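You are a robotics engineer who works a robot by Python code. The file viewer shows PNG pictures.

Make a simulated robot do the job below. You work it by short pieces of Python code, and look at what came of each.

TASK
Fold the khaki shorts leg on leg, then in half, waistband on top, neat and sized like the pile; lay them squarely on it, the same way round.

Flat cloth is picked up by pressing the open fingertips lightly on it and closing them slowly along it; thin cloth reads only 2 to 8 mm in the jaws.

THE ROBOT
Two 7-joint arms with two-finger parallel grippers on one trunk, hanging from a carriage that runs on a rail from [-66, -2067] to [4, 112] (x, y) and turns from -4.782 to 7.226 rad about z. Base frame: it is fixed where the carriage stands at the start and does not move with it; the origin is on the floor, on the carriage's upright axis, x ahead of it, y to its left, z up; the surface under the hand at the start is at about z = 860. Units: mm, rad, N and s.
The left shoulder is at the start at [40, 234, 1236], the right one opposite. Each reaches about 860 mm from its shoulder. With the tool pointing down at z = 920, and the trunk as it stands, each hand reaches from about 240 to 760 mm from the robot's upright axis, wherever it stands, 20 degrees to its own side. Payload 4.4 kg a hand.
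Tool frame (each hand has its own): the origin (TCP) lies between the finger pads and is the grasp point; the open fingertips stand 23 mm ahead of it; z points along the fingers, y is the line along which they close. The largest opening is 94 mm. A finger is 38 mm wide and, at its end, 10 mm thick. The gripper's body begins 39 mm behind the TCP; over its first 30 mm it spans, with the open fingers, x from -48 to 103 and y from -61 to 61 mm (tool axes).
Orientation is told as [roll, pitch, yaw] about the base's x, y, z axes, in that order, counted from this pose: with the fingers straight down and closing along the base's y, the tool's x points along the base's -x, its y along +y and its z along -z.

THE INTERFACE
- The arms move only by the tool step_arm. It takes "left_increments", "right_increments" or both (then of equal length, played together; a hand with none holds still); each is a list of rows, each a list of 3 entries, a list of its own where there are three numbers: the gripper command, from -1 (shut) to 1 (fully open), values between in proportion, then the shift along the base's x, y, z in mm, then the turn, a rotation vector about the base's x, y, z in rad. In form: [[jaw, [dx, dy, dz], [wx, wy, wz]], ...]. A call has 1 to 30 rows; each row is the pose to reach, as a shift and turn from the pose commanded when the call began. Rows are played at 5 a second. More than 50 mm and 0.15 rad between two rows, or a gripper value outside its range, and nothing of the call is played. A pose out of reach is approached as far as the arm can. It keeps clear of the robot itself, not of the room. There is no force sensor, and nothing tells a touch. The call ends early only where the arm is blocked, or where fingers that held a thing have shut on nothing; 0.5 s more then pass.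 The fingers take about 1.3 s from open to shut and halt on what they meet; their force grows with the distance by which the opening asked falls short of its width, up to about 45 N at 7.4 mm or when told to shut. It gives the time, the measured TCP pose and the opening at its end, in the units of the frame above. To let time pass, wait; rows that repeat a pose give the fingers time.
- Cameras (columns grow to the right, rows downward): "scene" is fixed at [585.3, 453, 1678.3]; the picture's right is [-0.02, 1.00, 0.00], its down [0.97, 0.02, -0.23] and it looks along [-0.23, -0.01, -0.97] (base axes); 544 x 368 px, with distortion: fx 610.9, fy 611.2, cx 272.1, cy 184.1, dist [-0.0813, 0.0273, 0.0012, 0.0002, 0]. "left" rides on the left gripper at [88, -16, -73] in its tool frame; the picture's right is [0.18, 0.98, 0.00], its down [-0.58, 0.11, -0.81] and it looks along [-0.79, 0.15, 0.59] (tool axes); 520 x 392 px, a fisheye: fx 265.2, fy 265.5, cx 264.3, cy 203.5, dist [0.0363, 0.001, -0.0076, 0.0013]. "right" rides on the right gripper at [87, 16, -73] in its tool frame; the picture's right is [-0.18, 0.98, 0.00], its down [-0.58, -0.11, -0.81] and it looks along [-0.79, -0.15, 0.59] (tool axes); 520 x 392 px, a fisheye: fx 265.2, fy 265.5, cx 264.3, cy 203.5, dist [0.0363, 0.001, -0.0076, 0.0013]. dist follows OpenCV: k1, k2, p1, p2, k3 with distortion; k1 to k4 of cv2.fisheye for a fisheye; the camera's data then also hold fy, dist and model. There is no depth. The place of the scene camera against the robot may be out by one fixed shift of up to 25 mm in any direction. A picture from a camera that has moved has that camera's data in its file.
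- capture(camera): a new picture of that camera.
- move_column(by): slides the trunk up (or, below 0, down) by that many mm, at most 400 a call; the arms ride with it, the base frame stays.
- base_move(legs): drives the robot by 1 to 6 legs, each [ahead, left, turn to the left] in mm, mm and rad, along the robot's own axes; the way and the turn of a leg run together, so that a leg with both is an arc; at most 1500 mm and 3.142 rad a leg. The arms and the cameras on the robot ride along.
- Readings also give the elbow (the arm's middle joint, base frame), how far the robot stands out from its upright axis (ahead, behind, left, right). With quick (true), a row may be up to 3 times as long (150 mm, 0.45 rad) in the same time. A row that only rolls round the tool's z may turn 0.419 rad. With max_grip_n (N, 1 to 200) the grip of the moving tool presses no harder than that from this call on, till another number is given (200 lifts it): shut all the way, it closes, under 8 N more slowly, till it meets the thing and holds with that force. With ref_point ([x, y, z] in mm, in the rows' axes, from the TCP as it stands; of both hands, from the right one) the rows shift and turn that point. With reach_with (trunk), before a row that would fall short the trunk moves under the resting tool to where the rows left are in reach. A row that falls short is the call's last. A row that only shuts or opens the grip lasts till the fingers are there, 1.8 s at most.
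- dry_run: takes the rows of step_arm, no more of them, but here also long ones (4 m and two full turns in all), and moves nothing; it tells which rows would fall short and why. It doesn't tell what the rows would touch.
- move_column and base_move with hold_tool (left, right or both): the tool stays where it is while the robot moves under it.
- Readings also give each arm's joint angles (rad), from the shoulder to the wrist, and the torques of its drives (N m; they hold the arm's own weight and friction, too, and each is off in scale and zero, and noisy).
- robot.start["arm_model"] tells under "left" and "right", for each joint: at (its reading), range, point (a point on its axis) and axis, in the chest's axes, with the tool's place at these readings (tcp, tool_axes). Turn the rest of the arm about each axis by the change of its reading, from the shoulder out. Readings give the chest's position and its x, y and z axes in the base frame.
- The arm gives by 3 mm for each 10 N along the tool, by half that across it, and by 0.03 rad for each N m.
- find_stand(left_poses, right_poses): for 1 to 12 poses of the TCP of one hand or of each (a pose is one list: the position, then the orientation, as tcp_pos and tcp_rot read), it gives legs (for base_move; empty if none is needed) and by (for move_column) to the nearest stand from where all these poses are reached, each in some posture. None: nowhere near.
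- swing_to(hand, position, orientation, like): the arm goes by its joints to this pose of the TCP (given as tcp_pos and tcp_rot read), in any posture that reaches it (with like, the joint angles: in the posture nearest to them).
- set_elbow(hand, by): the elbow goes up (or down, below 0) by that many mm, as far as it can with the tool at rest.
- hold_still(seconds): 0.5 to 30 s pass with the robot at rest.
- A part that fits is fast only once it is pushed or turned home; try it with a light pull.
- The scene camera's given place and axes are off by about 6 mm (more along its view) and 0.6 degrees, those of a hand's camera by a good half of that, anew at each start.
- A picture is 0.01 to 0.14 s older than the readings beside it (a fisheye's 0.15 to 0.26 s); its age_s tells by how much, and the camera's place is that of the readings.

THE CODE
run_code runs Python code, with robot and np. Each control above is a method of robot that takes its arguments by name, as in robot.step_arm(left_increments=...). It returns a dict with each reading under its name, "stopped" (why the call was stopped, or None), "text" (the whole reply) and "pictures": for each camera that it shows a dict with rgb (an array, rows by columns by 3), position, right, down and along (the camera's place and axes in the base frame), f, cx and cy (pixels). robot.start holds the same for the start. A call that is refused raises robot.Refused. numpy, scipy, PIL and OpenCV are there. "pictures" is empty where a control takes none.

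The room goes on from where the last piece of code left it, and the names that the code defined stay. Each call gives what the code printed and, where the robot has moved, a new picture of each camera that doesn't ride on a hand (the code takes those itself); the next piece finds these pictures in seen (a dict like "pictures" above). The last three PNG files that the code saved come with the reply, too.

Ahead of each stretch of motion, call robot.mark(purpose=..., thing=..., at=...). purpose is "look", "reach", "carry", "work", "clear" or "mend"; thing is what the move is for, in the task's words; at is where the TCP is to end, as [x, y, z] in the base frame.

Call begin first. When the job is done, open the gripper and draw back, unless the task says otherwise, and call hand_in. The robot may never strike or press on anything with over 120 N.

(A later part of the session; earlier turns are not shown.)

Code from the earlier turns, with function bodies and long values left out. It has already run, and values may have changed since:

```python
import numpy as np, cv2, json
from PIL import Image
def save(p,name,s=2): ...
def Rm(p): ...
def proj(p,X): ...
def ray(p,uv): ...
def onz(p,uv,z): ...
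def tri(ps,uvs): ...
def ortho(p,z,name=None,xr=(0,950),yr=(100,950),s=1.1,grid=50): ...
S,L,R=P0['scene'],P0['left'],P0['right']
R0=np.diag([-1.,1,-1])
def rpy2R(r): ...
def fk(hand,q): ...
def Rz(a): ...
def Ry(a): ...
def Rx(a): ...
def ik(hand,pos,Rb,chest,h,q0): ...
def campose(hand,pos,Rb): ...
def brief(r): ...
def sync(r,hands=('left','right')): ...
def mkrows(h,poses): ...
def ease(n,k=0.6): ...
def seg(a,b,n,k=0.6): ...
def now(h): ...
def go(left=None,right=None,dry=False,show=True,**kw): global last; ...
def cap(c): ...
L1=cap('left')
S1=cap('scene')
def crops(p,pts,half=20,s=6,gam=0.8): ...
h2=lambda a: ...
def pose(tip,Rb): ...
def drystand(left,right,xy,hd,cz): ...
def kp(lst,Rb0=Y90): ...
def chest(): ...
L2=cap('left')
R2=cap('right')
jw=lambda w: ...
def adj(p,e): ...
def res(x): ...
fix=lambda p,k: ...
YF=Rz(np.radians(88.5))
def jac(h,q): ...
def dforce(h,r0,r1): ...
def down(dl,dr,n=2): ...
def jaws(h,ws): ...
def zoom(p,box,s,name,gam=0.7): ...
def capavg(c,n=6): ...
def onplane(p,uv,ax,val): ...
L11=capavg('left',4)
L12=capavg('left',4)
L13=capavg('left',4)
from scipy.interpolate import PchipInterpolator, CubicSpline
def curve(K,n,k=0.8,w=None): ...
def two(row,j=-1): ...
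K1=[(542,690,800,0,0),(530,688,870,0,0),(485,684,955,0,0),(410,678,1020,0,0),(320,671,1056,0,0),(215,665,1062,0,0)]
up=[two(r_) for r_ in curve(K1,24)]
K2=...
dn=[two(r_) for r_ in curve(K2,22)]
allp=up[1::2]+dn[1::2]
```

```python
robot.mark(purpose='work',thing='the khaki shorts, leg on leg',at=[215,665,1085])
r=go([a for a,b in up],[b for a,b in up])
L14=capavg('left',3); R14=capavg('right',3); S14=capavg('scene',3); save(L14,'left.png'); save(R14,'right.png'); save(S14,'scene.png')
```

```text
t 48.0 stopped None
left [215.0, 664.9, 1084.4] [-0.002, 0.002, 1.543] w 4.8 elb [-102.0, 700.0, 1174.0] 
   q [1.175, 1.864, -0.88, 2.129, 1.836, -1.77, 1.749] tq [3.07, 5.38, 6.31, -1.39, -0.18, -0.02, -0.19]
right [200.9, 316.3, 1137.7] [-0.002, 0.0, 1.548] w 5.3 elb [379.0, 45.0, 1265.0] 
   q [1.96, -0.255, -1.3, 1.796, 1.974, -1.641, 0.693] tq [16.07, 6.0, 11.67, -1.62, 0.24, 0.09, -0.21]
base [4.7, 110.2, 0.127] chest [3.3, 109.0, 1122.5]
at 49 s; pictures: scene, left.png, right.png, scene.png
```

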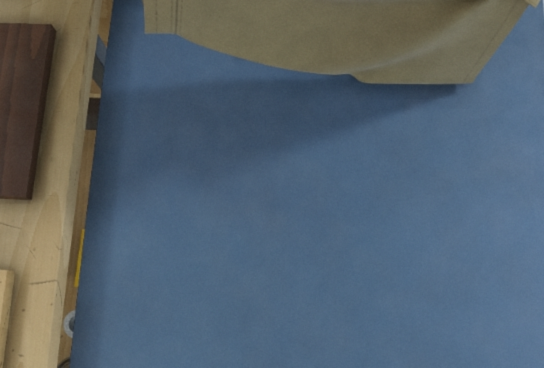

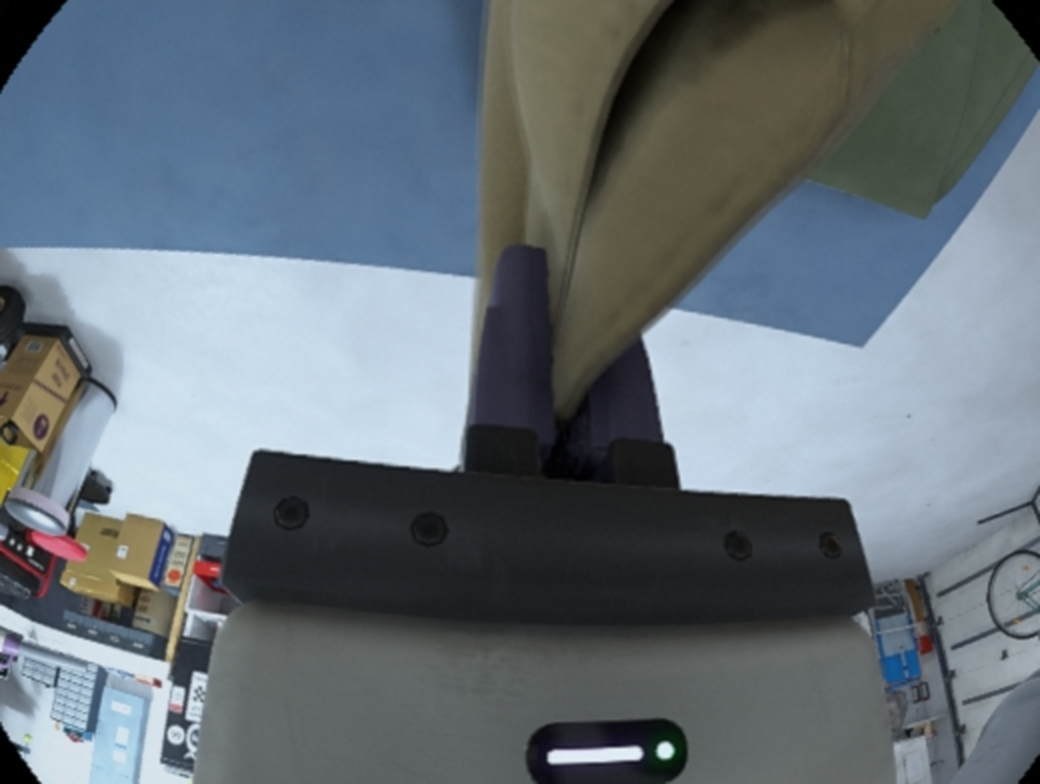

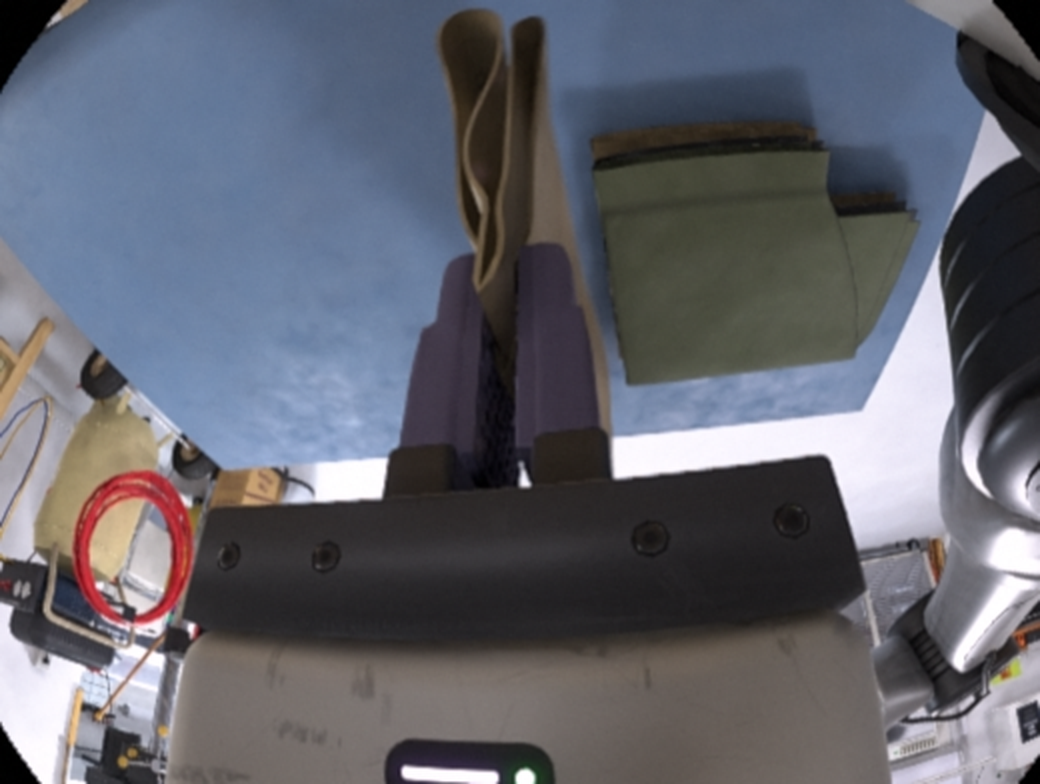

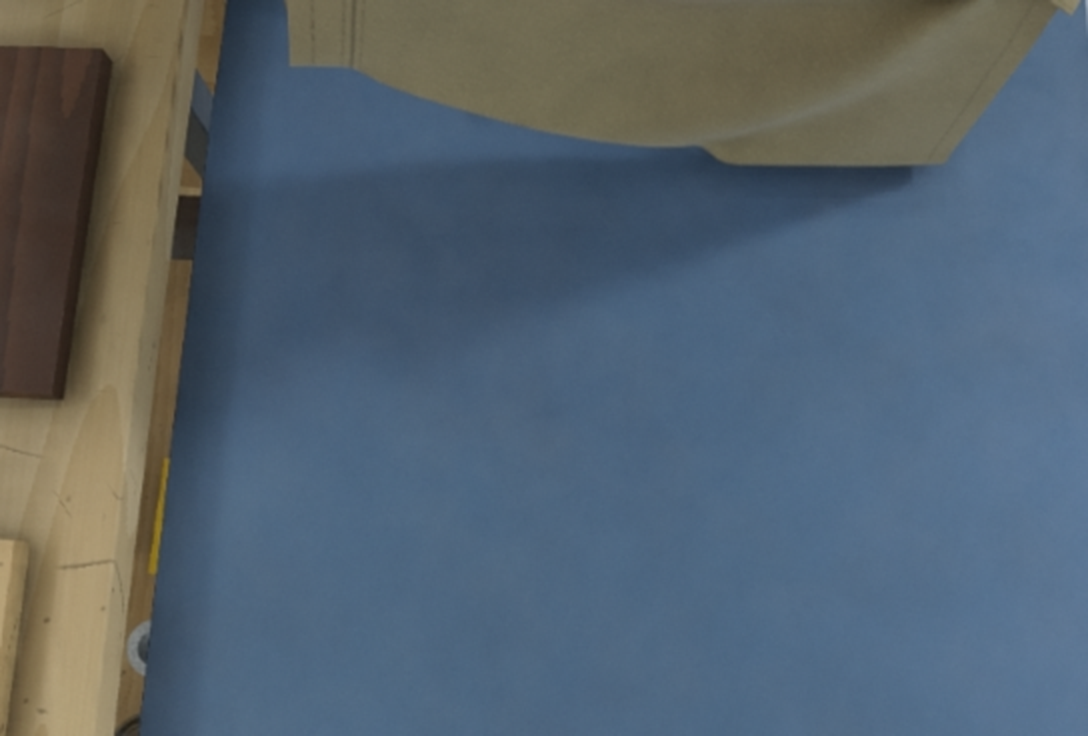

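```python
print([onz(fix(S14,'S'),h2((945,163)),z).round() for z in (802,820,840)])
K2=[(215,665,1062,0,0),(232,665,1051,0,0.01),(268,665,1037,0.04,0.04),(310,665,1012,.15,.09),(350,665,975,.3,.16),(388,665,930,.55,.25),(425,665,882,.85,.34),(452,665,845,1.1,.41),(467,665,826,1.25,.44)]
dn=[two(r_) for r_ in curve(K2,24)]
robot.mark(purpose='work',thing='the khaki shorts, leg on leg',at=dn[-1][0][1].round().tolist())
r=go([a for a,b in dn],[b for a,b in dn])
L15=capavg('left',3); R15=capavg('right',3); S15=capavg('scene',3); save(L15,'left.png'); save(R15,'right.png'); save(S15,'scene.png')
```

```text
[array([[220., 751., 802.]]), array([[228., 744., 820.]]), array([[236., 737., 840.]])]
t 54.3 stopped None
left [477.2, 665.5, 847.0] [0.436, 0.01, 1.55] w 4.8 elb [222.0, 648.0, 1038.0] 
   q [1.206, 0.894, -1.297, 1.08, 1.396, -1.888, 1.59] tq [19.08, 3.65, 4.83, 2.31, -0.13, -0.39, -0.2]
right [513.4, 316.5, 863.6] [0.436, 0.01, 1.548] w 5.2 elb [403.0, 46.0, 1054.0] 
   q [1.377, -0.246, -1.583, 0.7, 1.806, -1.66, -0.469] tq [25.11, -2.39, 7.62, 1.62, 0.56, -0.17, -0.12]
base [4.7, 110.2, 0.127] chest [3.5, 109.2, 1122.4]
at 54 s; pictures: scene, left.png, right.png, scene.png
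```

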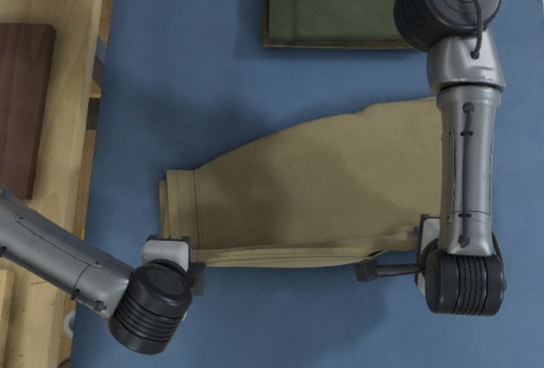

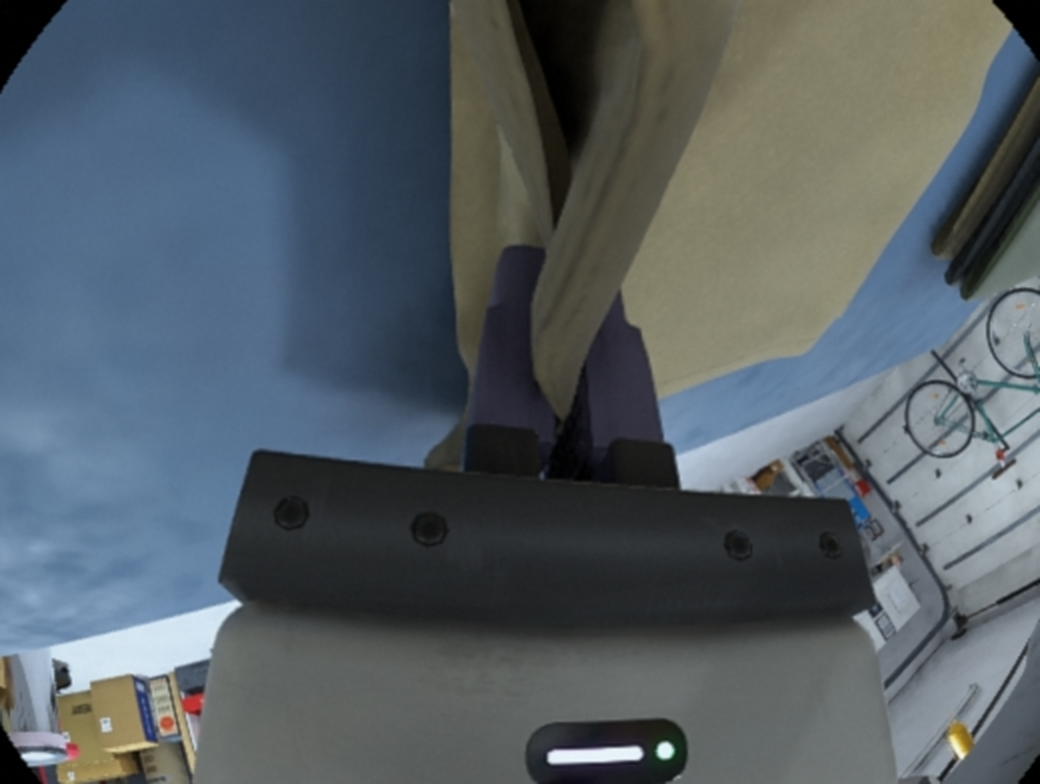

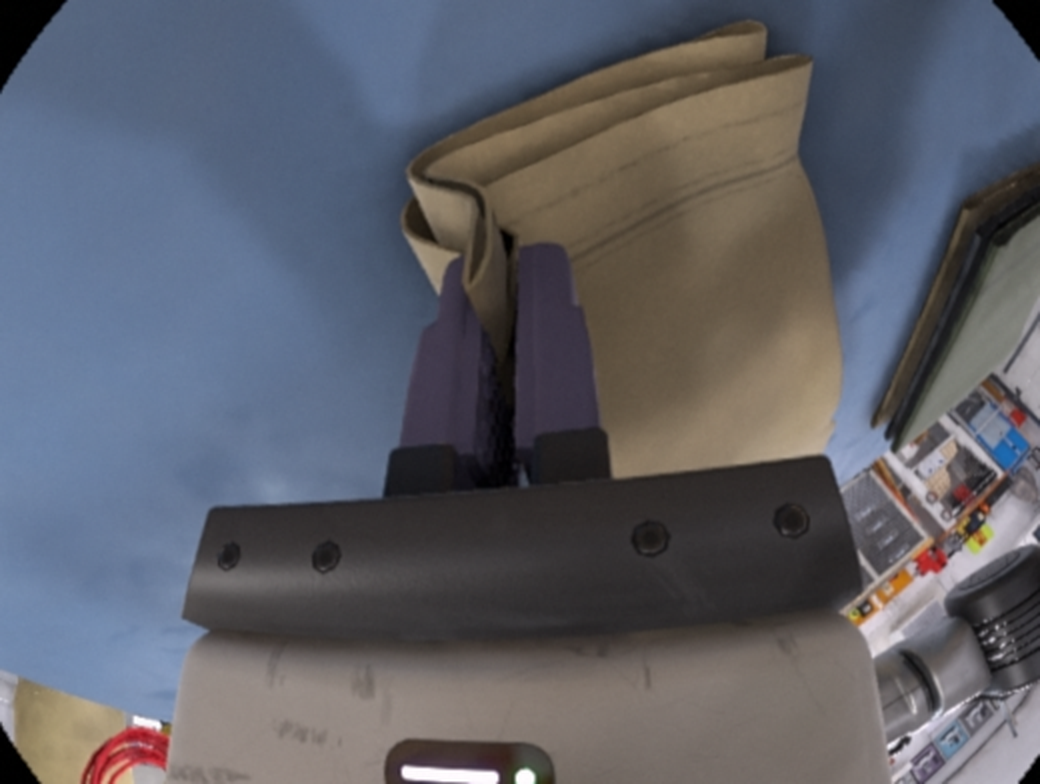

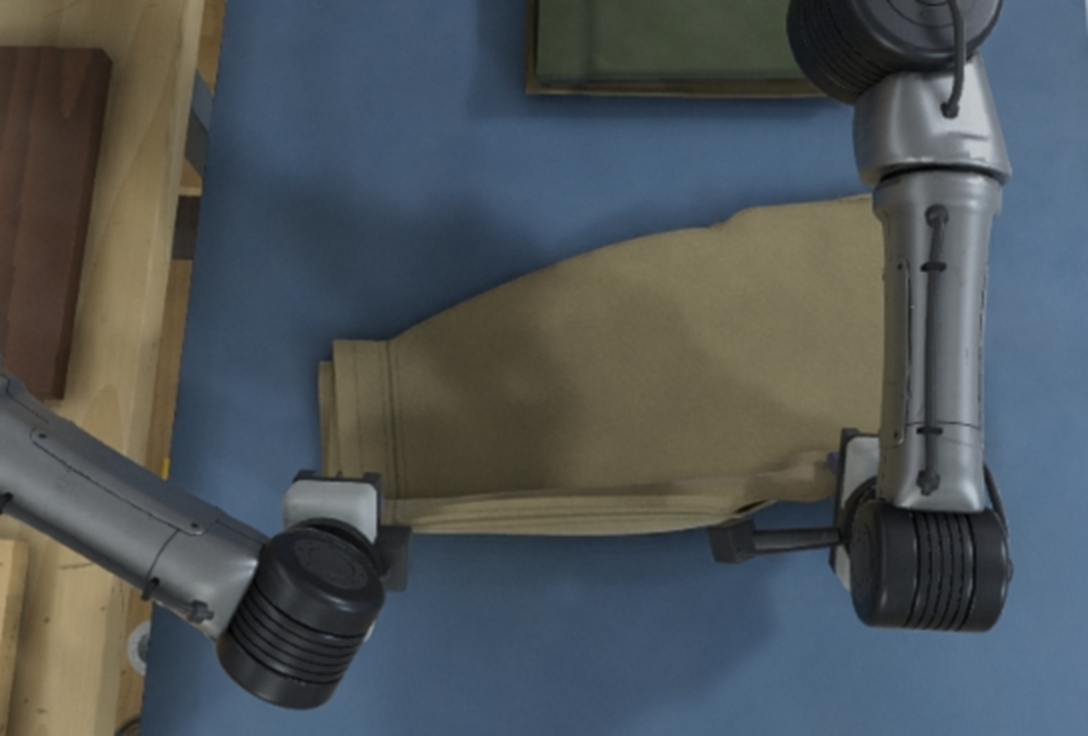

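```python
def P_(tip,t,j=-1,Rb0=YF):
    Rb=Ry(t)@Rb0; return (j,pose(tip,Rb),Rb)
pl=seg(now('left'),P_((492,665,824),.44),7,1); pr=seg(now('right'),P_((532,316,838),.33),7,1)
rr=go(pl,pr,dry=True)
if 'every row' in rr['text']:
    r=go(pl,pr)
L16=capavg('left',3); R16=capavg('right',3); S16=capavg('scene',3); save(L16,'left.png'); save(R16,'right.png'); save(S16,'scene.png')
```

```text
every row is in reach
t 56.0 stopped None
left [501.3, 664.8, 844.9] [0.436, 0.009, 1.548] w 4.8 elb [248.0, 628.0, 1037.0] 
   q [1.234, 0.808, -1.304, 0.932, 1.365, -1.885, 1.527] tq [19.83, 3.25, 4.8, 2.46, -0.14, -0.3, -0.19]
right [539.2, 316.6, 860.0] [0.33, 0.012, 1.548] w 5.2 elb [398.0, 58.0, 1059.0] 
   q [1.393, -0.283, -1.604, 0.609, 1.738, -1.618, -0.532] tq [26.22, -1.59, 7.7, 1.01, 0.33, -0.12, -0.2]
base [4.7, 110.2, 0.127] chest [3.3, 109.1, 1122.4]
at 56 s; pictures: scene, left.png, right.png, scene.png
```

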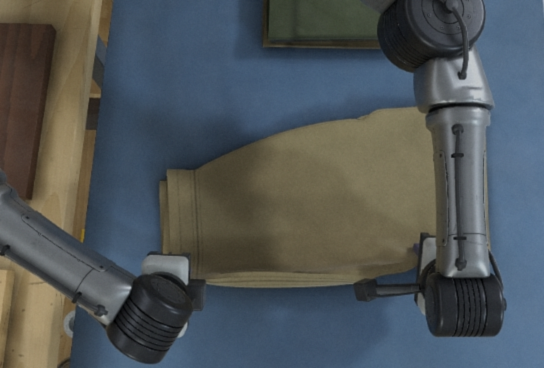

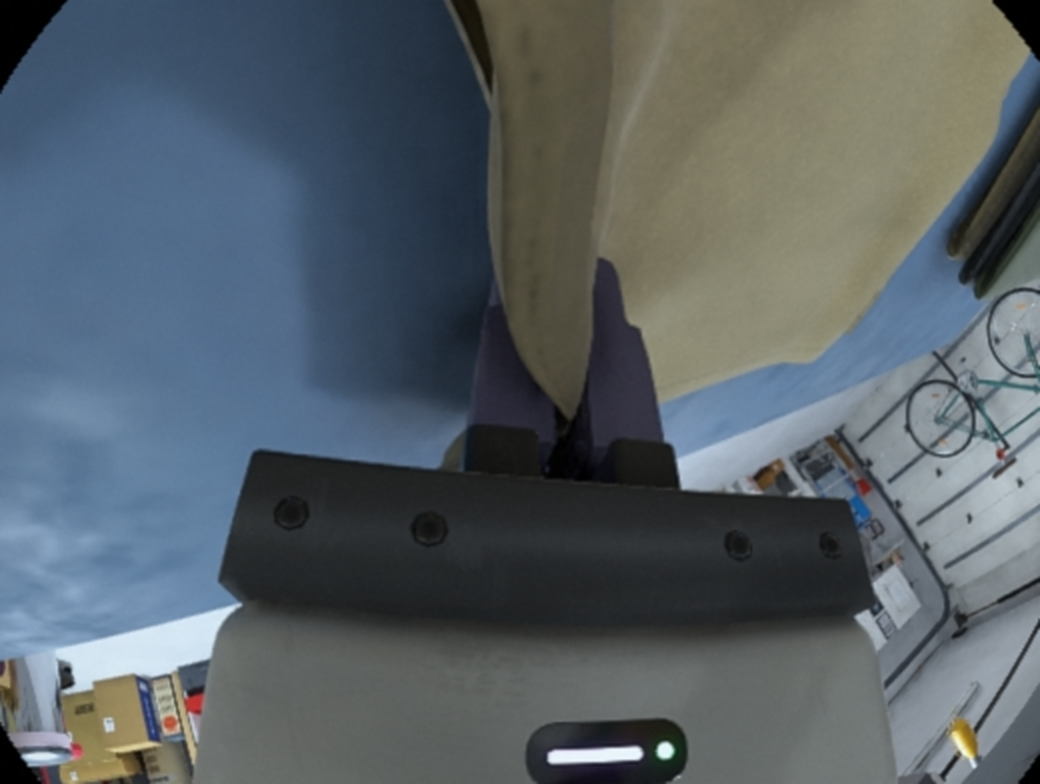

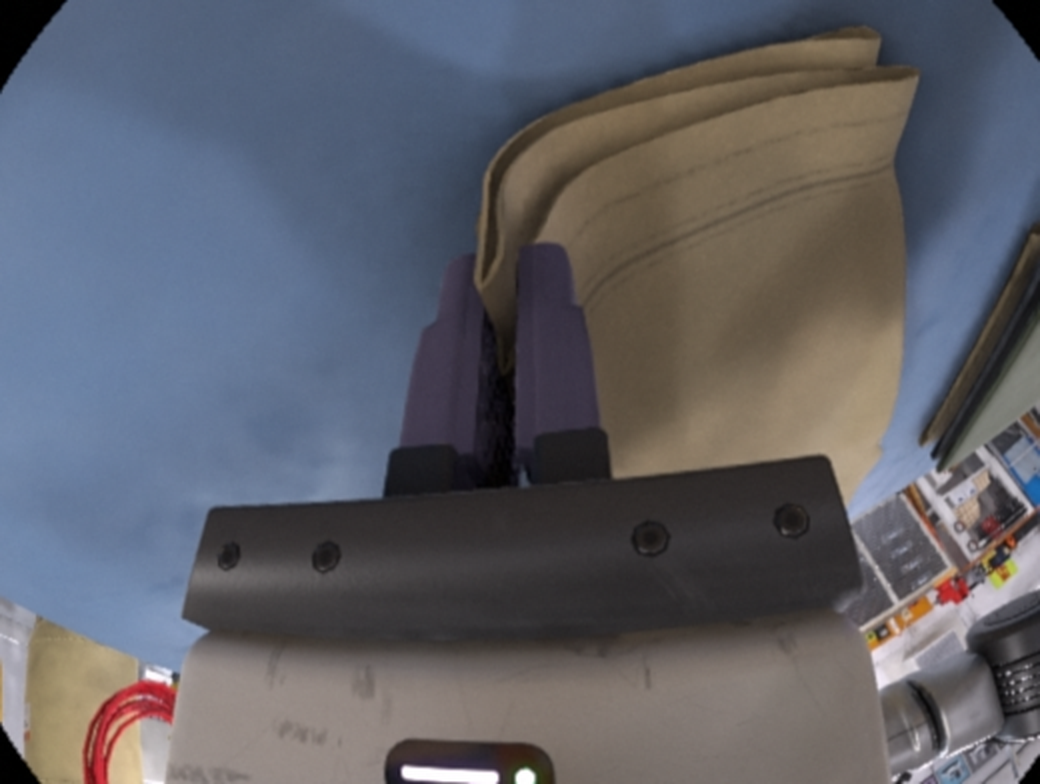

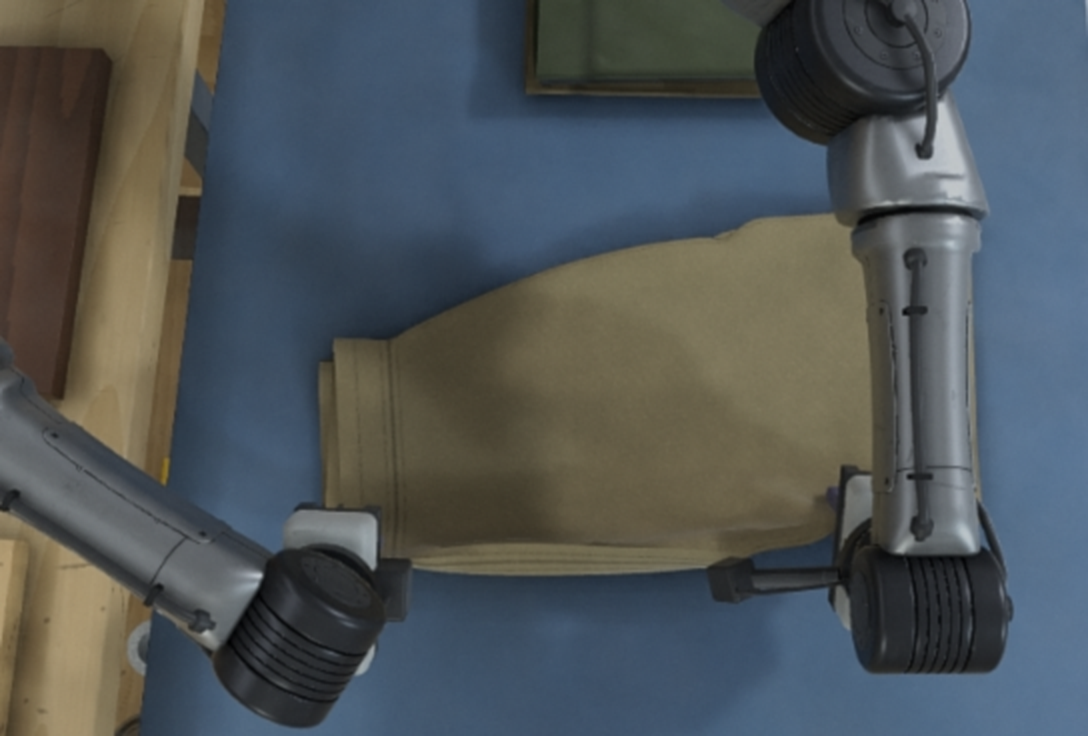

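```python
def kcurve(K,n,Rb0=YF,k=0.5):
    K=np.array(K,float); f=PchipInterpolator(np.linspace(0,1,len(K)),K)
    return [P_(r_[:3],r_[3],float(np.clip(jw(r_[4]),-1,1)),Rb0) for r_ in f(ease(n,k))]
pl=kcurve([(492,665,824,.44,12),(495,665,828,.44,45),(512,665,838,.38,80),(535,665,860,.25,94),(545,660,905,.1,94)],13,k=0.2)
pr=kcurve([(532,316,838,.33,12),(534,316,838,.3,45),(542,316,842,.22,80),(552,316,862,.1,94),(555,320,905,0,94)],13,k=0.2)
rr=go(pl,pr,dry=True)
if 'every row' in rr['text']:
    robot.mark(purpose='clear',thing='the khaki shorts',at=pl[-1][1].round().tolist())
    r=go(pl,pr)
L17=capavg('left',3); R17=capavg('right',3); S17=capavg('scene',3); save(L17,'left.png'); save(R17,'right.png'); save(S17,'scene.png')
```

```text
every row is in reach
t 59.2 stopped None
left [547.2, 659.9, 928.2] [0.101, 0.0, 1.545] w 93.2 elb [237.0, 644.0, 1071.0] 
   q [1.335, 0.871, -1.216, 1.079, 1.358, -1.751, 1.593] tq [19.39, 1.85, 5.59, 2.08, 0.07, -0.01, -0.23]
right [555.0, 321.2, 928.4] [-0.002, -0.002, 1.545] w 93.9 elb [420.1, 24.0, 1114.0] 
   q [1.559, -0.18, -1.66, 0.937, 1.609, -1.491, -0.302] tq [25.72, -0.39, 10.28, 0.25, 0.28, 0.03, -0.3]
base [4.8, 110.2, 0.127] chest [3.4, 109.2, 1121.8]
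at 59 s; pictures: scene, left.png, right.png, scene.png
```

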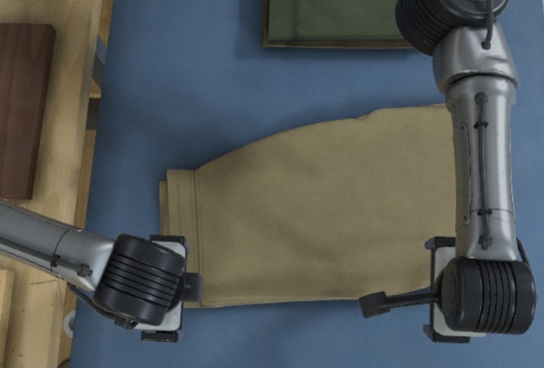

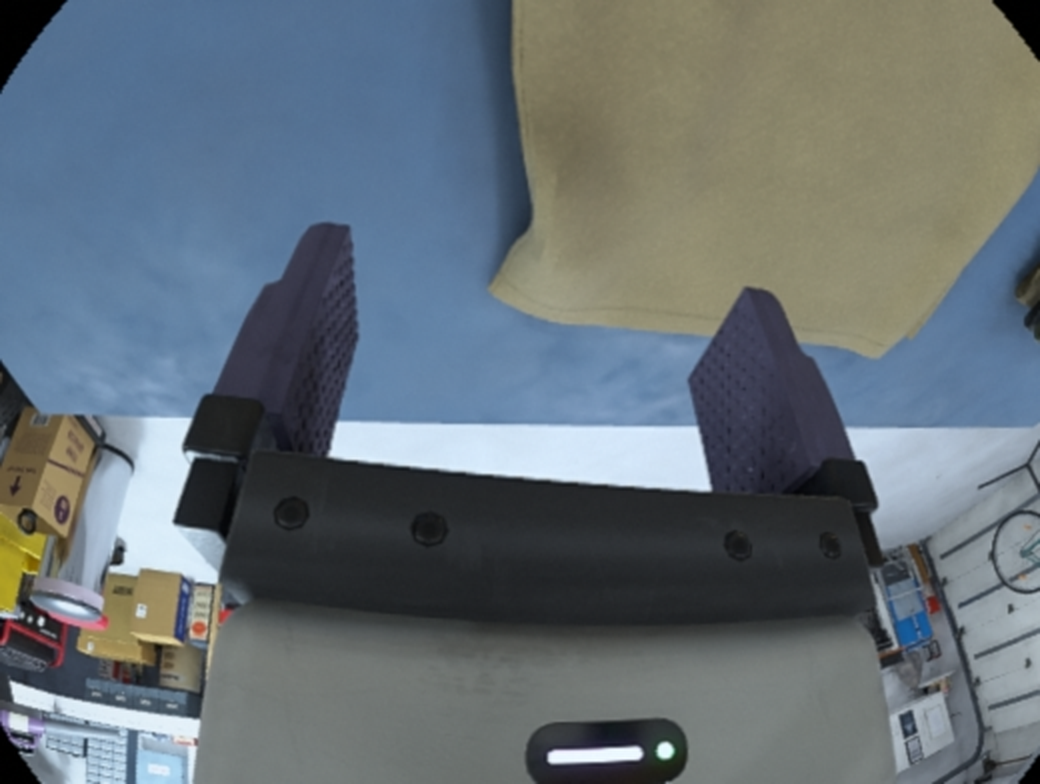

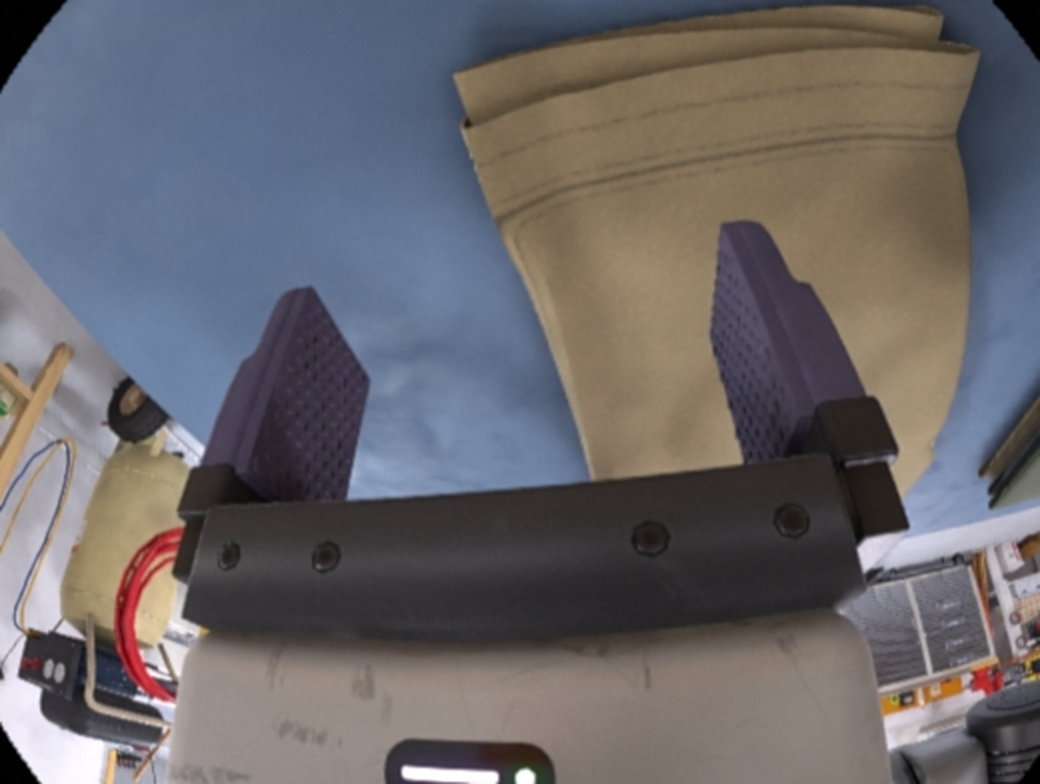

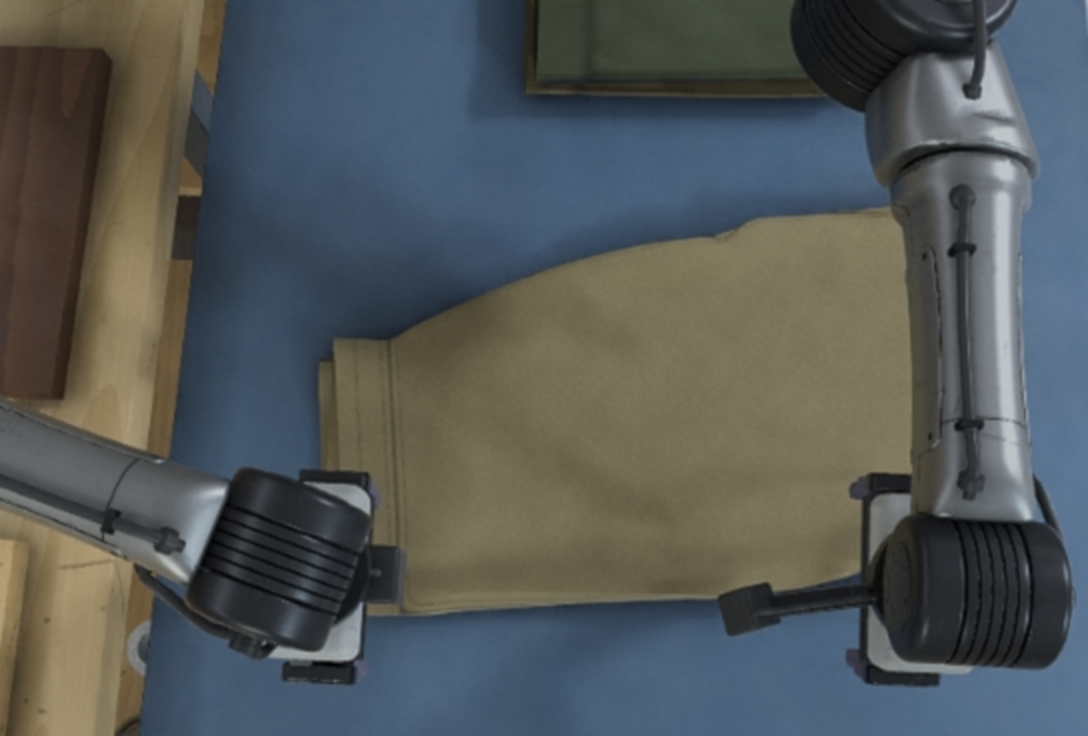

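```python
L17=capavg('left',8)
a=ortho(fix(L17,'L'),808,None,xr=(220,640),yr=(560,820),s=2.2,grid=20); b=ortho(fix(S17,'S'),808,None,xr=(220,640),yr=(250,820),s=2.2,grid=20)
Image.fromarray(a).save('z.png'); Image.fromarray(b).save('z3.png')
zoom(L17,(200,0,400,200),5,'z2.png')
```

```text
at 59 s; pictures: z.png, z3.png, z2.png
```

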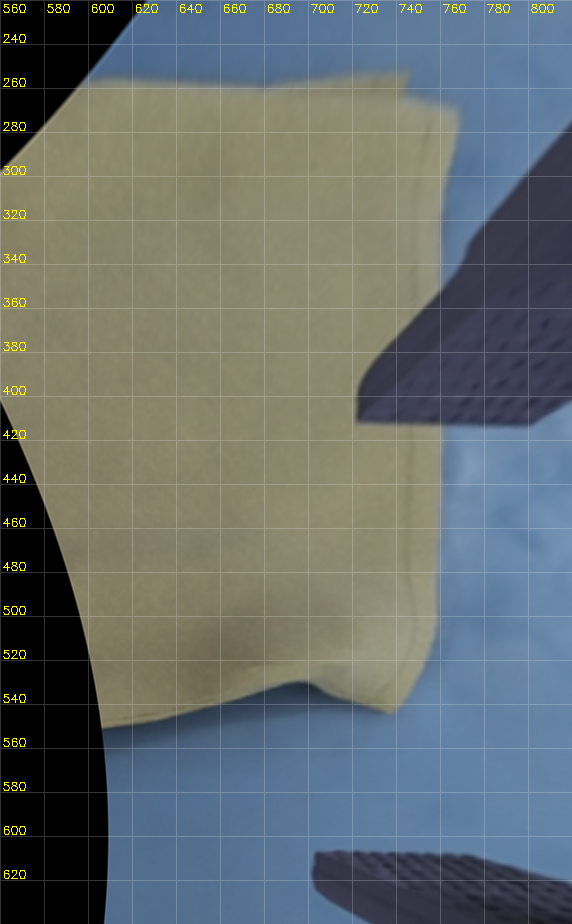

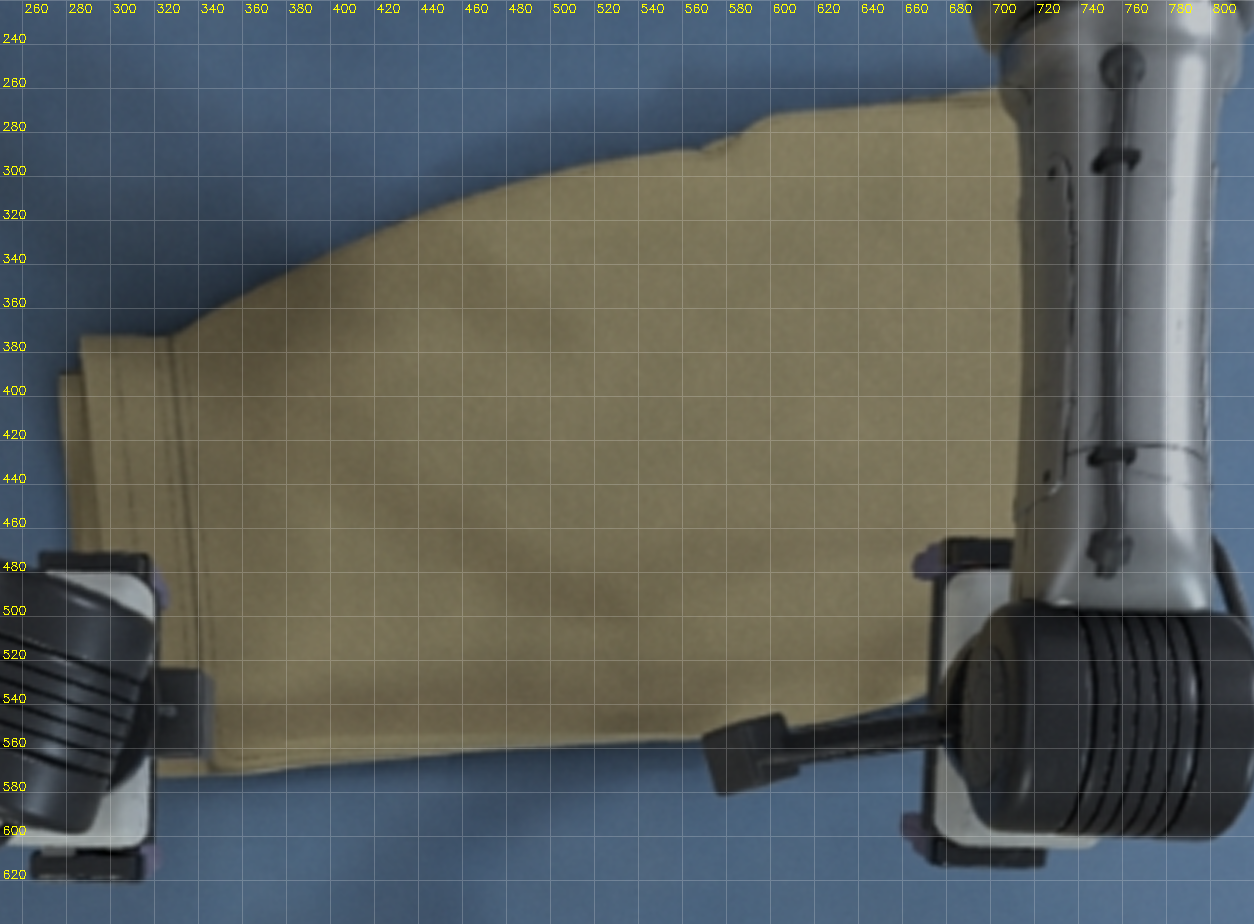

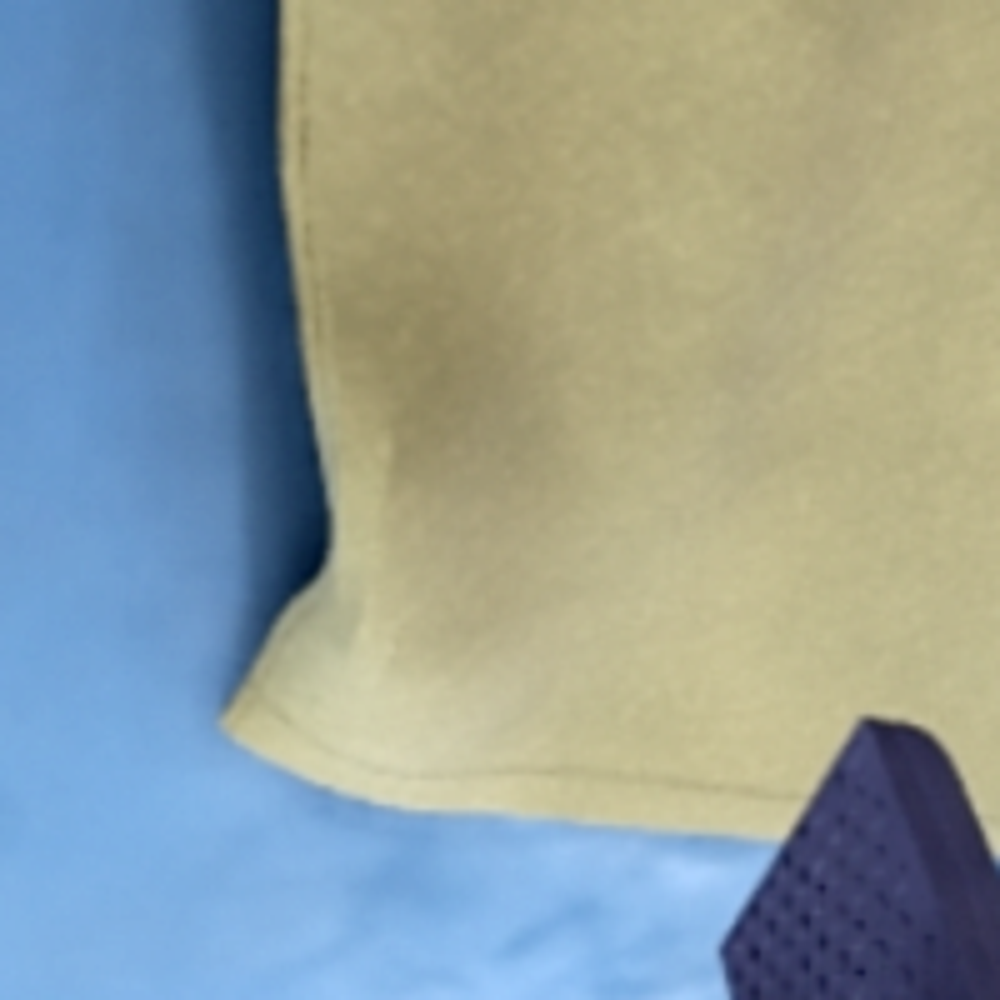

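```python
ims=[ortho(fix(q,k),846,None,xr=(-160,220),yr=(390,750),s=1.9,grid=20) for q,k in ((R14,'R'),(L1,'L'),(L2,'L'),(S1,'S'))]
im=np.vstack([np.hstack(ims[:2]),np.hstack(ims[2:])]); Image.fromarray((255*(im/255.)**0.7).astype(np.uint8)).save('z.png')
fx={'R14':fix(R14,'R'),'L1':fix(L1,'L'),'L2':fix(L2,'L'),'S':fix(S1,'S'),'L14':fix(L14,'L')}
for nm,o in {'crease +x':{'R14':(628,385),'L1':(475,271),'L2':(495,75),'S':(887,73)},'waist +x':{'R14':(594,171),'S':(538,80)},'waist out':{'R14':(828,150),'L1':(889,171),'L2':(977,43)},'hem out':{'R14':(908,210),'L1':(874,287),'L2':(944,186)},'crease -x':{'R14':(855,357),'L14':(927,219)}}.items():
    print(nm,[np.round(x,1) for x in tri([fx[c] for c in o],[h2(o[c]) for c in o])])
```

```text
crease +x [array([167.7, 694.8, 847.9]), array([1.8, 0.7, 0.6, 0.8])]
waist +x [array([174.3, 434.7, 837. ]), array([2.1, 2.1])]
waist out [array([-16.3, 434.6, 839. ]), array([2.5, 1.2, 1.7])]
hem out [array([-115. ,  501.6,  835.8]), array([1.5, 1.4, 1.8])]
crease -x [array([-105.4,  700. ,  842.8]), array([1.8, 1.8])]
at 59 s; pictures: z.png
```

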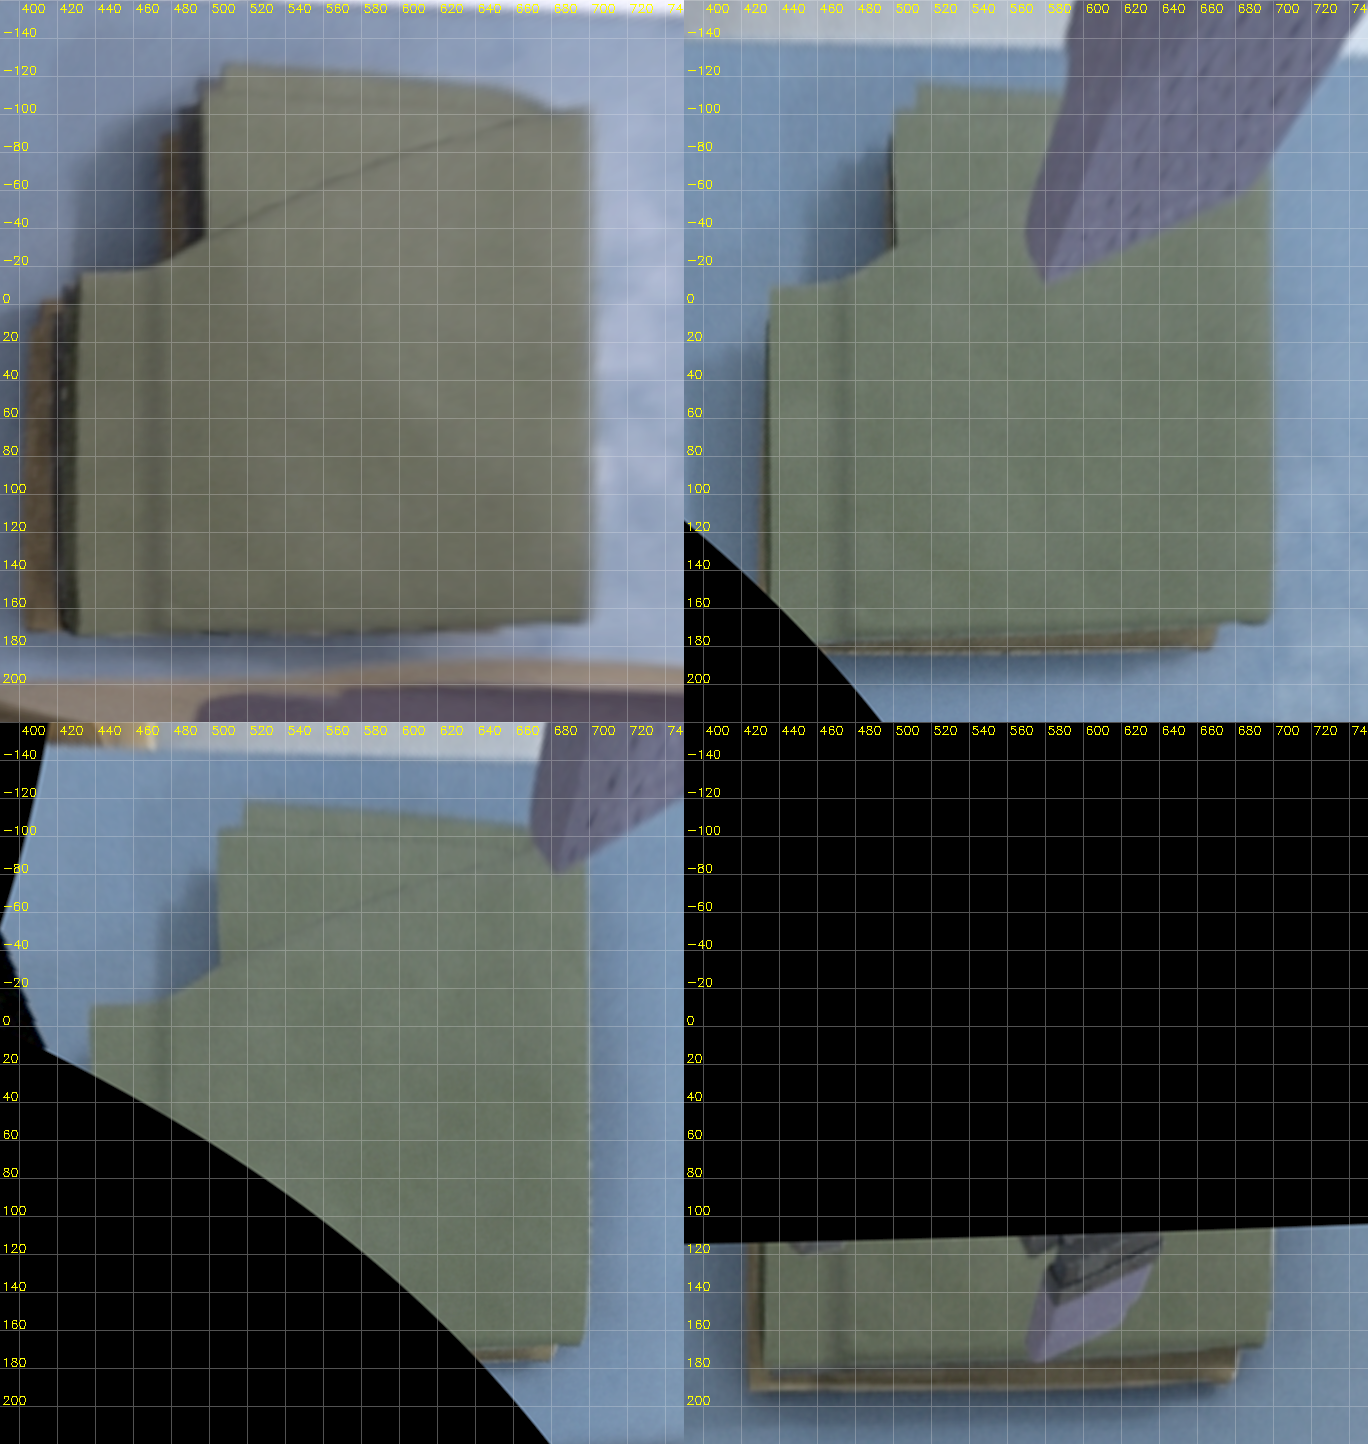

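```python
print('wood corner',tri([fx['L1'],fx['L2']],[h2((1005,228)),h2((988,203))]))
Rf=fix(R,'R'); R2f=fix(R2,'R')
print('mug rim',tri([Rf,R2f],[h2((195,312)),h2((35,325))]),'pot base',onz(Rf,h2((70,358)),860),'board',tri([Rf,R2f],[h2((561,158)),h2((296,203))]))
print('dark board',tri([Rf,R2f],[h2((270,53)),h2((70,115))]))
print('waist corners',onz(fix(R17,'R'),h2([(455,75),(463,125),(978,50),(941,10)]),812).round())
A=np.radians(3.5); YL=Rz(A); YR=Rz(A+np.pi)
def Q_(tip,t,Rb0,j=1):
    Rb=Rx(-t)@Rb0; return (j,pose(tip,Rb),Rb)
print((Q_((0,0,0),.4,YL)[2]@R0)[:,2])
A2=np.radians(1.0)
for H in (1.2,1.3):
    print('H',H)
    for h,ks,q in (('left',[((327,534,805),0,YL),((327,500,1080),0,YL),((-62,410,1060),.1,Rz(A2)),((-62,560,980),.3,Rz(A2)),((-62,655,880),.45,Rz(A2))],np.array([1.4,-.2,-1.5,1.1,1.5,-1.5,0])),
                   ('right',[((527,546,805),0,YR),((527,512,1080),0,YR),((138,413,1060),.1,Rz(A2+np.pi)),((138,563,980),.3,Rz(A2+np.pi)),((138,658,880),.45,Rz(A2+np.pi))],np.array([1.4,.5,-1.5,1.3,1.5,-1.5,-1.3]))):
        for tip,t,Rb0 in ks:
            _,p_,Rb=Q_(tip,t,Rb0); q,e,er,el=ik(h,p_,Rb,np.array([4,110,1121.]),H,q); print('  ',h,tip,q.round(2),round(e,1),round(er,2),el.round())
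```

```text
wood corner (array([-687.47005108,  262.12476278,  414.77949357]), [26.490804624492178, 26.49080462449193])
mug rim (array([ 560.90522186, -172.09529961,  930.47058435]), [2.560567258793133, 2.5605672587931805]) pot base [[ 619.39592252 -473.7234253   860.        ]] board (array([531.88789587,  94.65602493, 884.58304018]), [0.47671045560825315, 0.47671045560805725])
dark board (array([424.45342942, -50.79597645, 883.66322046]), [0.3690839935043202, 0.3690839935043516])
waist corners [[572. 289. 812.]
 [575. 308. 812.]
 [366. 291. 812.]
 [389. 276. 812.]]
[ 0.         -0.38941834 -0.92106099]
H 1.2
   left (327, 534, 805) [ 1.34 -0.13 -1.62  1.15  1.37 -1.46  0.16] 0.0 0.0 [   3.  536. 1033.]
   left (327, 500, 1080) [ 1.73 -0.15 -1.35  1.23  1.66 -1.81  0.27] 0.0 0.0 [  12.  536. 1186.]
   left (-62, 410, 1060) [ 1.78  0.83 -1.27  2.46  2.14 -1.69  0.53] 21.4 0.03 [-342.  574. 1186.]
   left (-62, 560, 980) [ 1.53  0.96 -1.41  2.09  1.92 -1.71 -0.01] 0.0 0.0 [-382.  561. 1116.]
   left (-62, 655, 880) [ 1.37  0.85 -1.49  1.63  1.85 -1.69 -0.39] 0.0 0.0 [-346.  575. 1071.]
   right (527, 546, 805) [ 1.32  0.8  -1.54  1.39  1.43 -1.39 -1.41] 0.0 0.0 [ 567.  228. 1052.]
   right (527, 512, 1080) [ 1.73  0.88 -1.4   1.51  1.65 -1.87 -1.36] 0.0 0.0 [ 582.  205. 1167.]
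   right (138, 413, 1060) [ 1.85  0.35 -1.46  2.11  1.99 -1.62 -0.17] 0.0 0.0 [ 454.  352. 1223.]
   right (138, 563, 980) [ 1.67  0.12 -1.6   1.46  1.92 -1.73 -0.61] 0.0 0.0 [ 387.  405. 1157.]
   right (138, 658, 880) [ 1.49 -0.24 -1.72  0.6   1.84 -1.84 -1.11] 0.0 0.0 [ 256.  436. 1088.]
H 1.3
   left (327, 534, 805) [ 1.33 -0.27 -1.64  1.02  1.37 -1.45  0.07] 0.0 0.0 [   4.  507. 1035.]
   left (327, 500, 1080) [ 1.74 -0.28 -1.34  1.12  1.64 -1.81  0.18] 0.0 0.0 [  10.  508. 1187.]
   left (-62, 410, 1060) [ 1.69  0.73 -1.21  2.46  2.08 -1.72  0.53] 3.7 0.01 [-352.  556. 1168.]
   left (-62, 560, 980) [ 1.47  0.81 -1.34  2.    1.88 -1.77 -0.04] 0.0 0.0 [-377.  548. 1101.]
   left (-62, 655, 880) [ 1.34  0.69 -1.42  1.53  1.8  -1.76 -0.42] 0.0 0.0 [-337.  559. 1055.]
   right (527, 546, 805) [ 1.3   0.96 -1.54  1.49  1.43 -1.37 -1.36] 0.0 0.0 [ 581.  231. 1058.]
   right (527, 512, 1080) [ 1.72  1.04 -1.38  1.6   1.66 -1.89 -1.32] 0.0 0.0 [ 593.  210. 1159.]
   right (138, 413, 1060) [ 1.85  0.45 -1.46  2.18  2.01 -1.62 -0.1 ] 0.0 0.0 [ 459.  375. 1220.]
   right (138, 563, 980) [ 1.66  0.26 -1.6   1.56  1.92 -1.72 -0.54] 0.0 0.0 [ 401.  424. 1155.]
   right (138, 658, 880) [ 1.5  -0.04 -1.69  0.84  1.85 -1.8  -0.97] 0.0 0.0 [ 297.  456. 1090.]
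at 59 s; pictures: none, as the robot has not moved
```

```python
robot.mark(purpose='reach',thing='the khaki shorts, at mid-length',at=[327,534,828])
pl=seg(now('left'),(jw(70),np.array([327,534,915.]),YL),13,0.3)
r=go(left=pl)
L18=capavg('left',3); S18=capavg('scene',3)
r=robot.base_move(legs=[[0,0,1.18]],hold_tool='both'); last=r; brief(r); print(r['text'][:300])
```

```text
t 62.3 stopped None
left [327.0, 534.0, 915.0] [0.002, -0.004, 0.066] w 69.9 elb [57.0, 719.0, 1090.0] 
   q [1.127, 1.398, -1.229, 2.231, 1.45, -1.539, 0.763] tq [9.0, 4.93, 5.6, 1.32, 0.06, 0.12, -0.28]
right [555.1, 321.0, 928.2] [-0.002, -0.002, 1.545] w 93.9 elb [420.1, 24.0, 1114.0] 
   q [1.559, -0.18, -1.66, 0.937, 1.611, -1.492, -0.304] tq [25.89, -0.27, 9.38, 0.36, 0.07, -0.02, -0.22]
base [4.7, 110.2, 0.127] chest [3.5, 109.1, 1121.0]
t 72.2 stopped None
left [328.2, 533.3, 914.7] [-0.003, -0.002, 0.059] w 69.9 elb [2.0, 512.0, 1056.0] 
   q [1.372, -0.26, -1.417, 1.093, 1.307, -1.658, 0.084] tq [19.79, -4.02, 5.14, 3.19, -0.04, 0.02, -0.19]
right [555.4, 318.8, 927.9] [0.002, 0.002, 1.539] w 93.9 elb [605.0, -3.0, 1118.0] 
   q [1.595, 1.621, -1.691, 2.136, 1.52, -1.492, 0.281] tq [9.34, -0.29, 11.17, 1.36, 0.17, -0.11, -0.22]
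base [3.5, 114.1, 1.298] chest [3.4, 109.0, 1121.2]
time: 72.2
left_tcp_pos: [328.2, 533.3, 914.7]
left_tcp_rot: [-0.003, -0.002, 0.059]
left_width: 69.9
left_joint angles: [1.372, -0.26, -1.417, 1.093, 1.307, -1.658, 0.084]
left_joint torques: [19.79, -4.02, 5.14, 3.19, -0.04, 0.02, -0.19]
left_elbow: [2.0, 512.0, 1056.0]
right_tcp_pos: [555.4, 318.
at 72 s; pictures: scene
```

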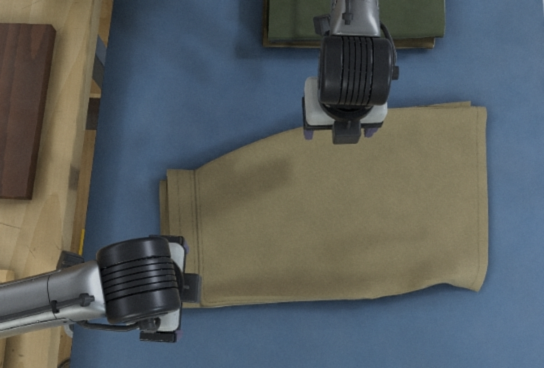

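```python
sync(last); S19=capavg('scene',4)
robot.mark(purpose='reach',thing='the khaki shorts, at mid-length',at=[527,546,828])
pr=seg(now('right'),(jw(70),np.array([527,546,915.]),YR),14,0.3)
rr=go(right=pr,dry=True)
if 'every row' in rr['text']: r=go(right=pr)
L20=capavg('left',3); R20=capavg('right',4); save(L20,'left.png'); save(R20,'right.png')
ortho(fix(S19,'S'),808,'z3.png',xr=(220,640),yr=(250,820),s=2.2,grid=20)
```

```text
every row is in reach
t 75.4 stopped None
left [327.9, 534.0, 914.8] [-0.004, -0.002, 0.061] w 69.9 elb [2.0, 512.0, 1056.0] 
   q [1.372, -0.26, -1.417, 1.093, 1.307, -1.66, 0.084] tq [19.8, -4.25, 5.31, 2.97, -0.02, 0.09, -0.29]
right [526.7, 547.2, 915.3] [0.002, 0.002, -3.075] w 69.9 elb [587.0, 228.0, 1114.0] 
   q [1.552, 0.995, -1.665, 1.548, 1.562, -1.463, -1.351] tq [21.33, 0.98, 12.01, 1.23, 0.13, -0.01, -0.13]
base [3.5, 114.2, 1.298] chest [3.3, 109.4, 1120.9]
at 75 s; pictures: scene, left.png, right.png, z3.png
```

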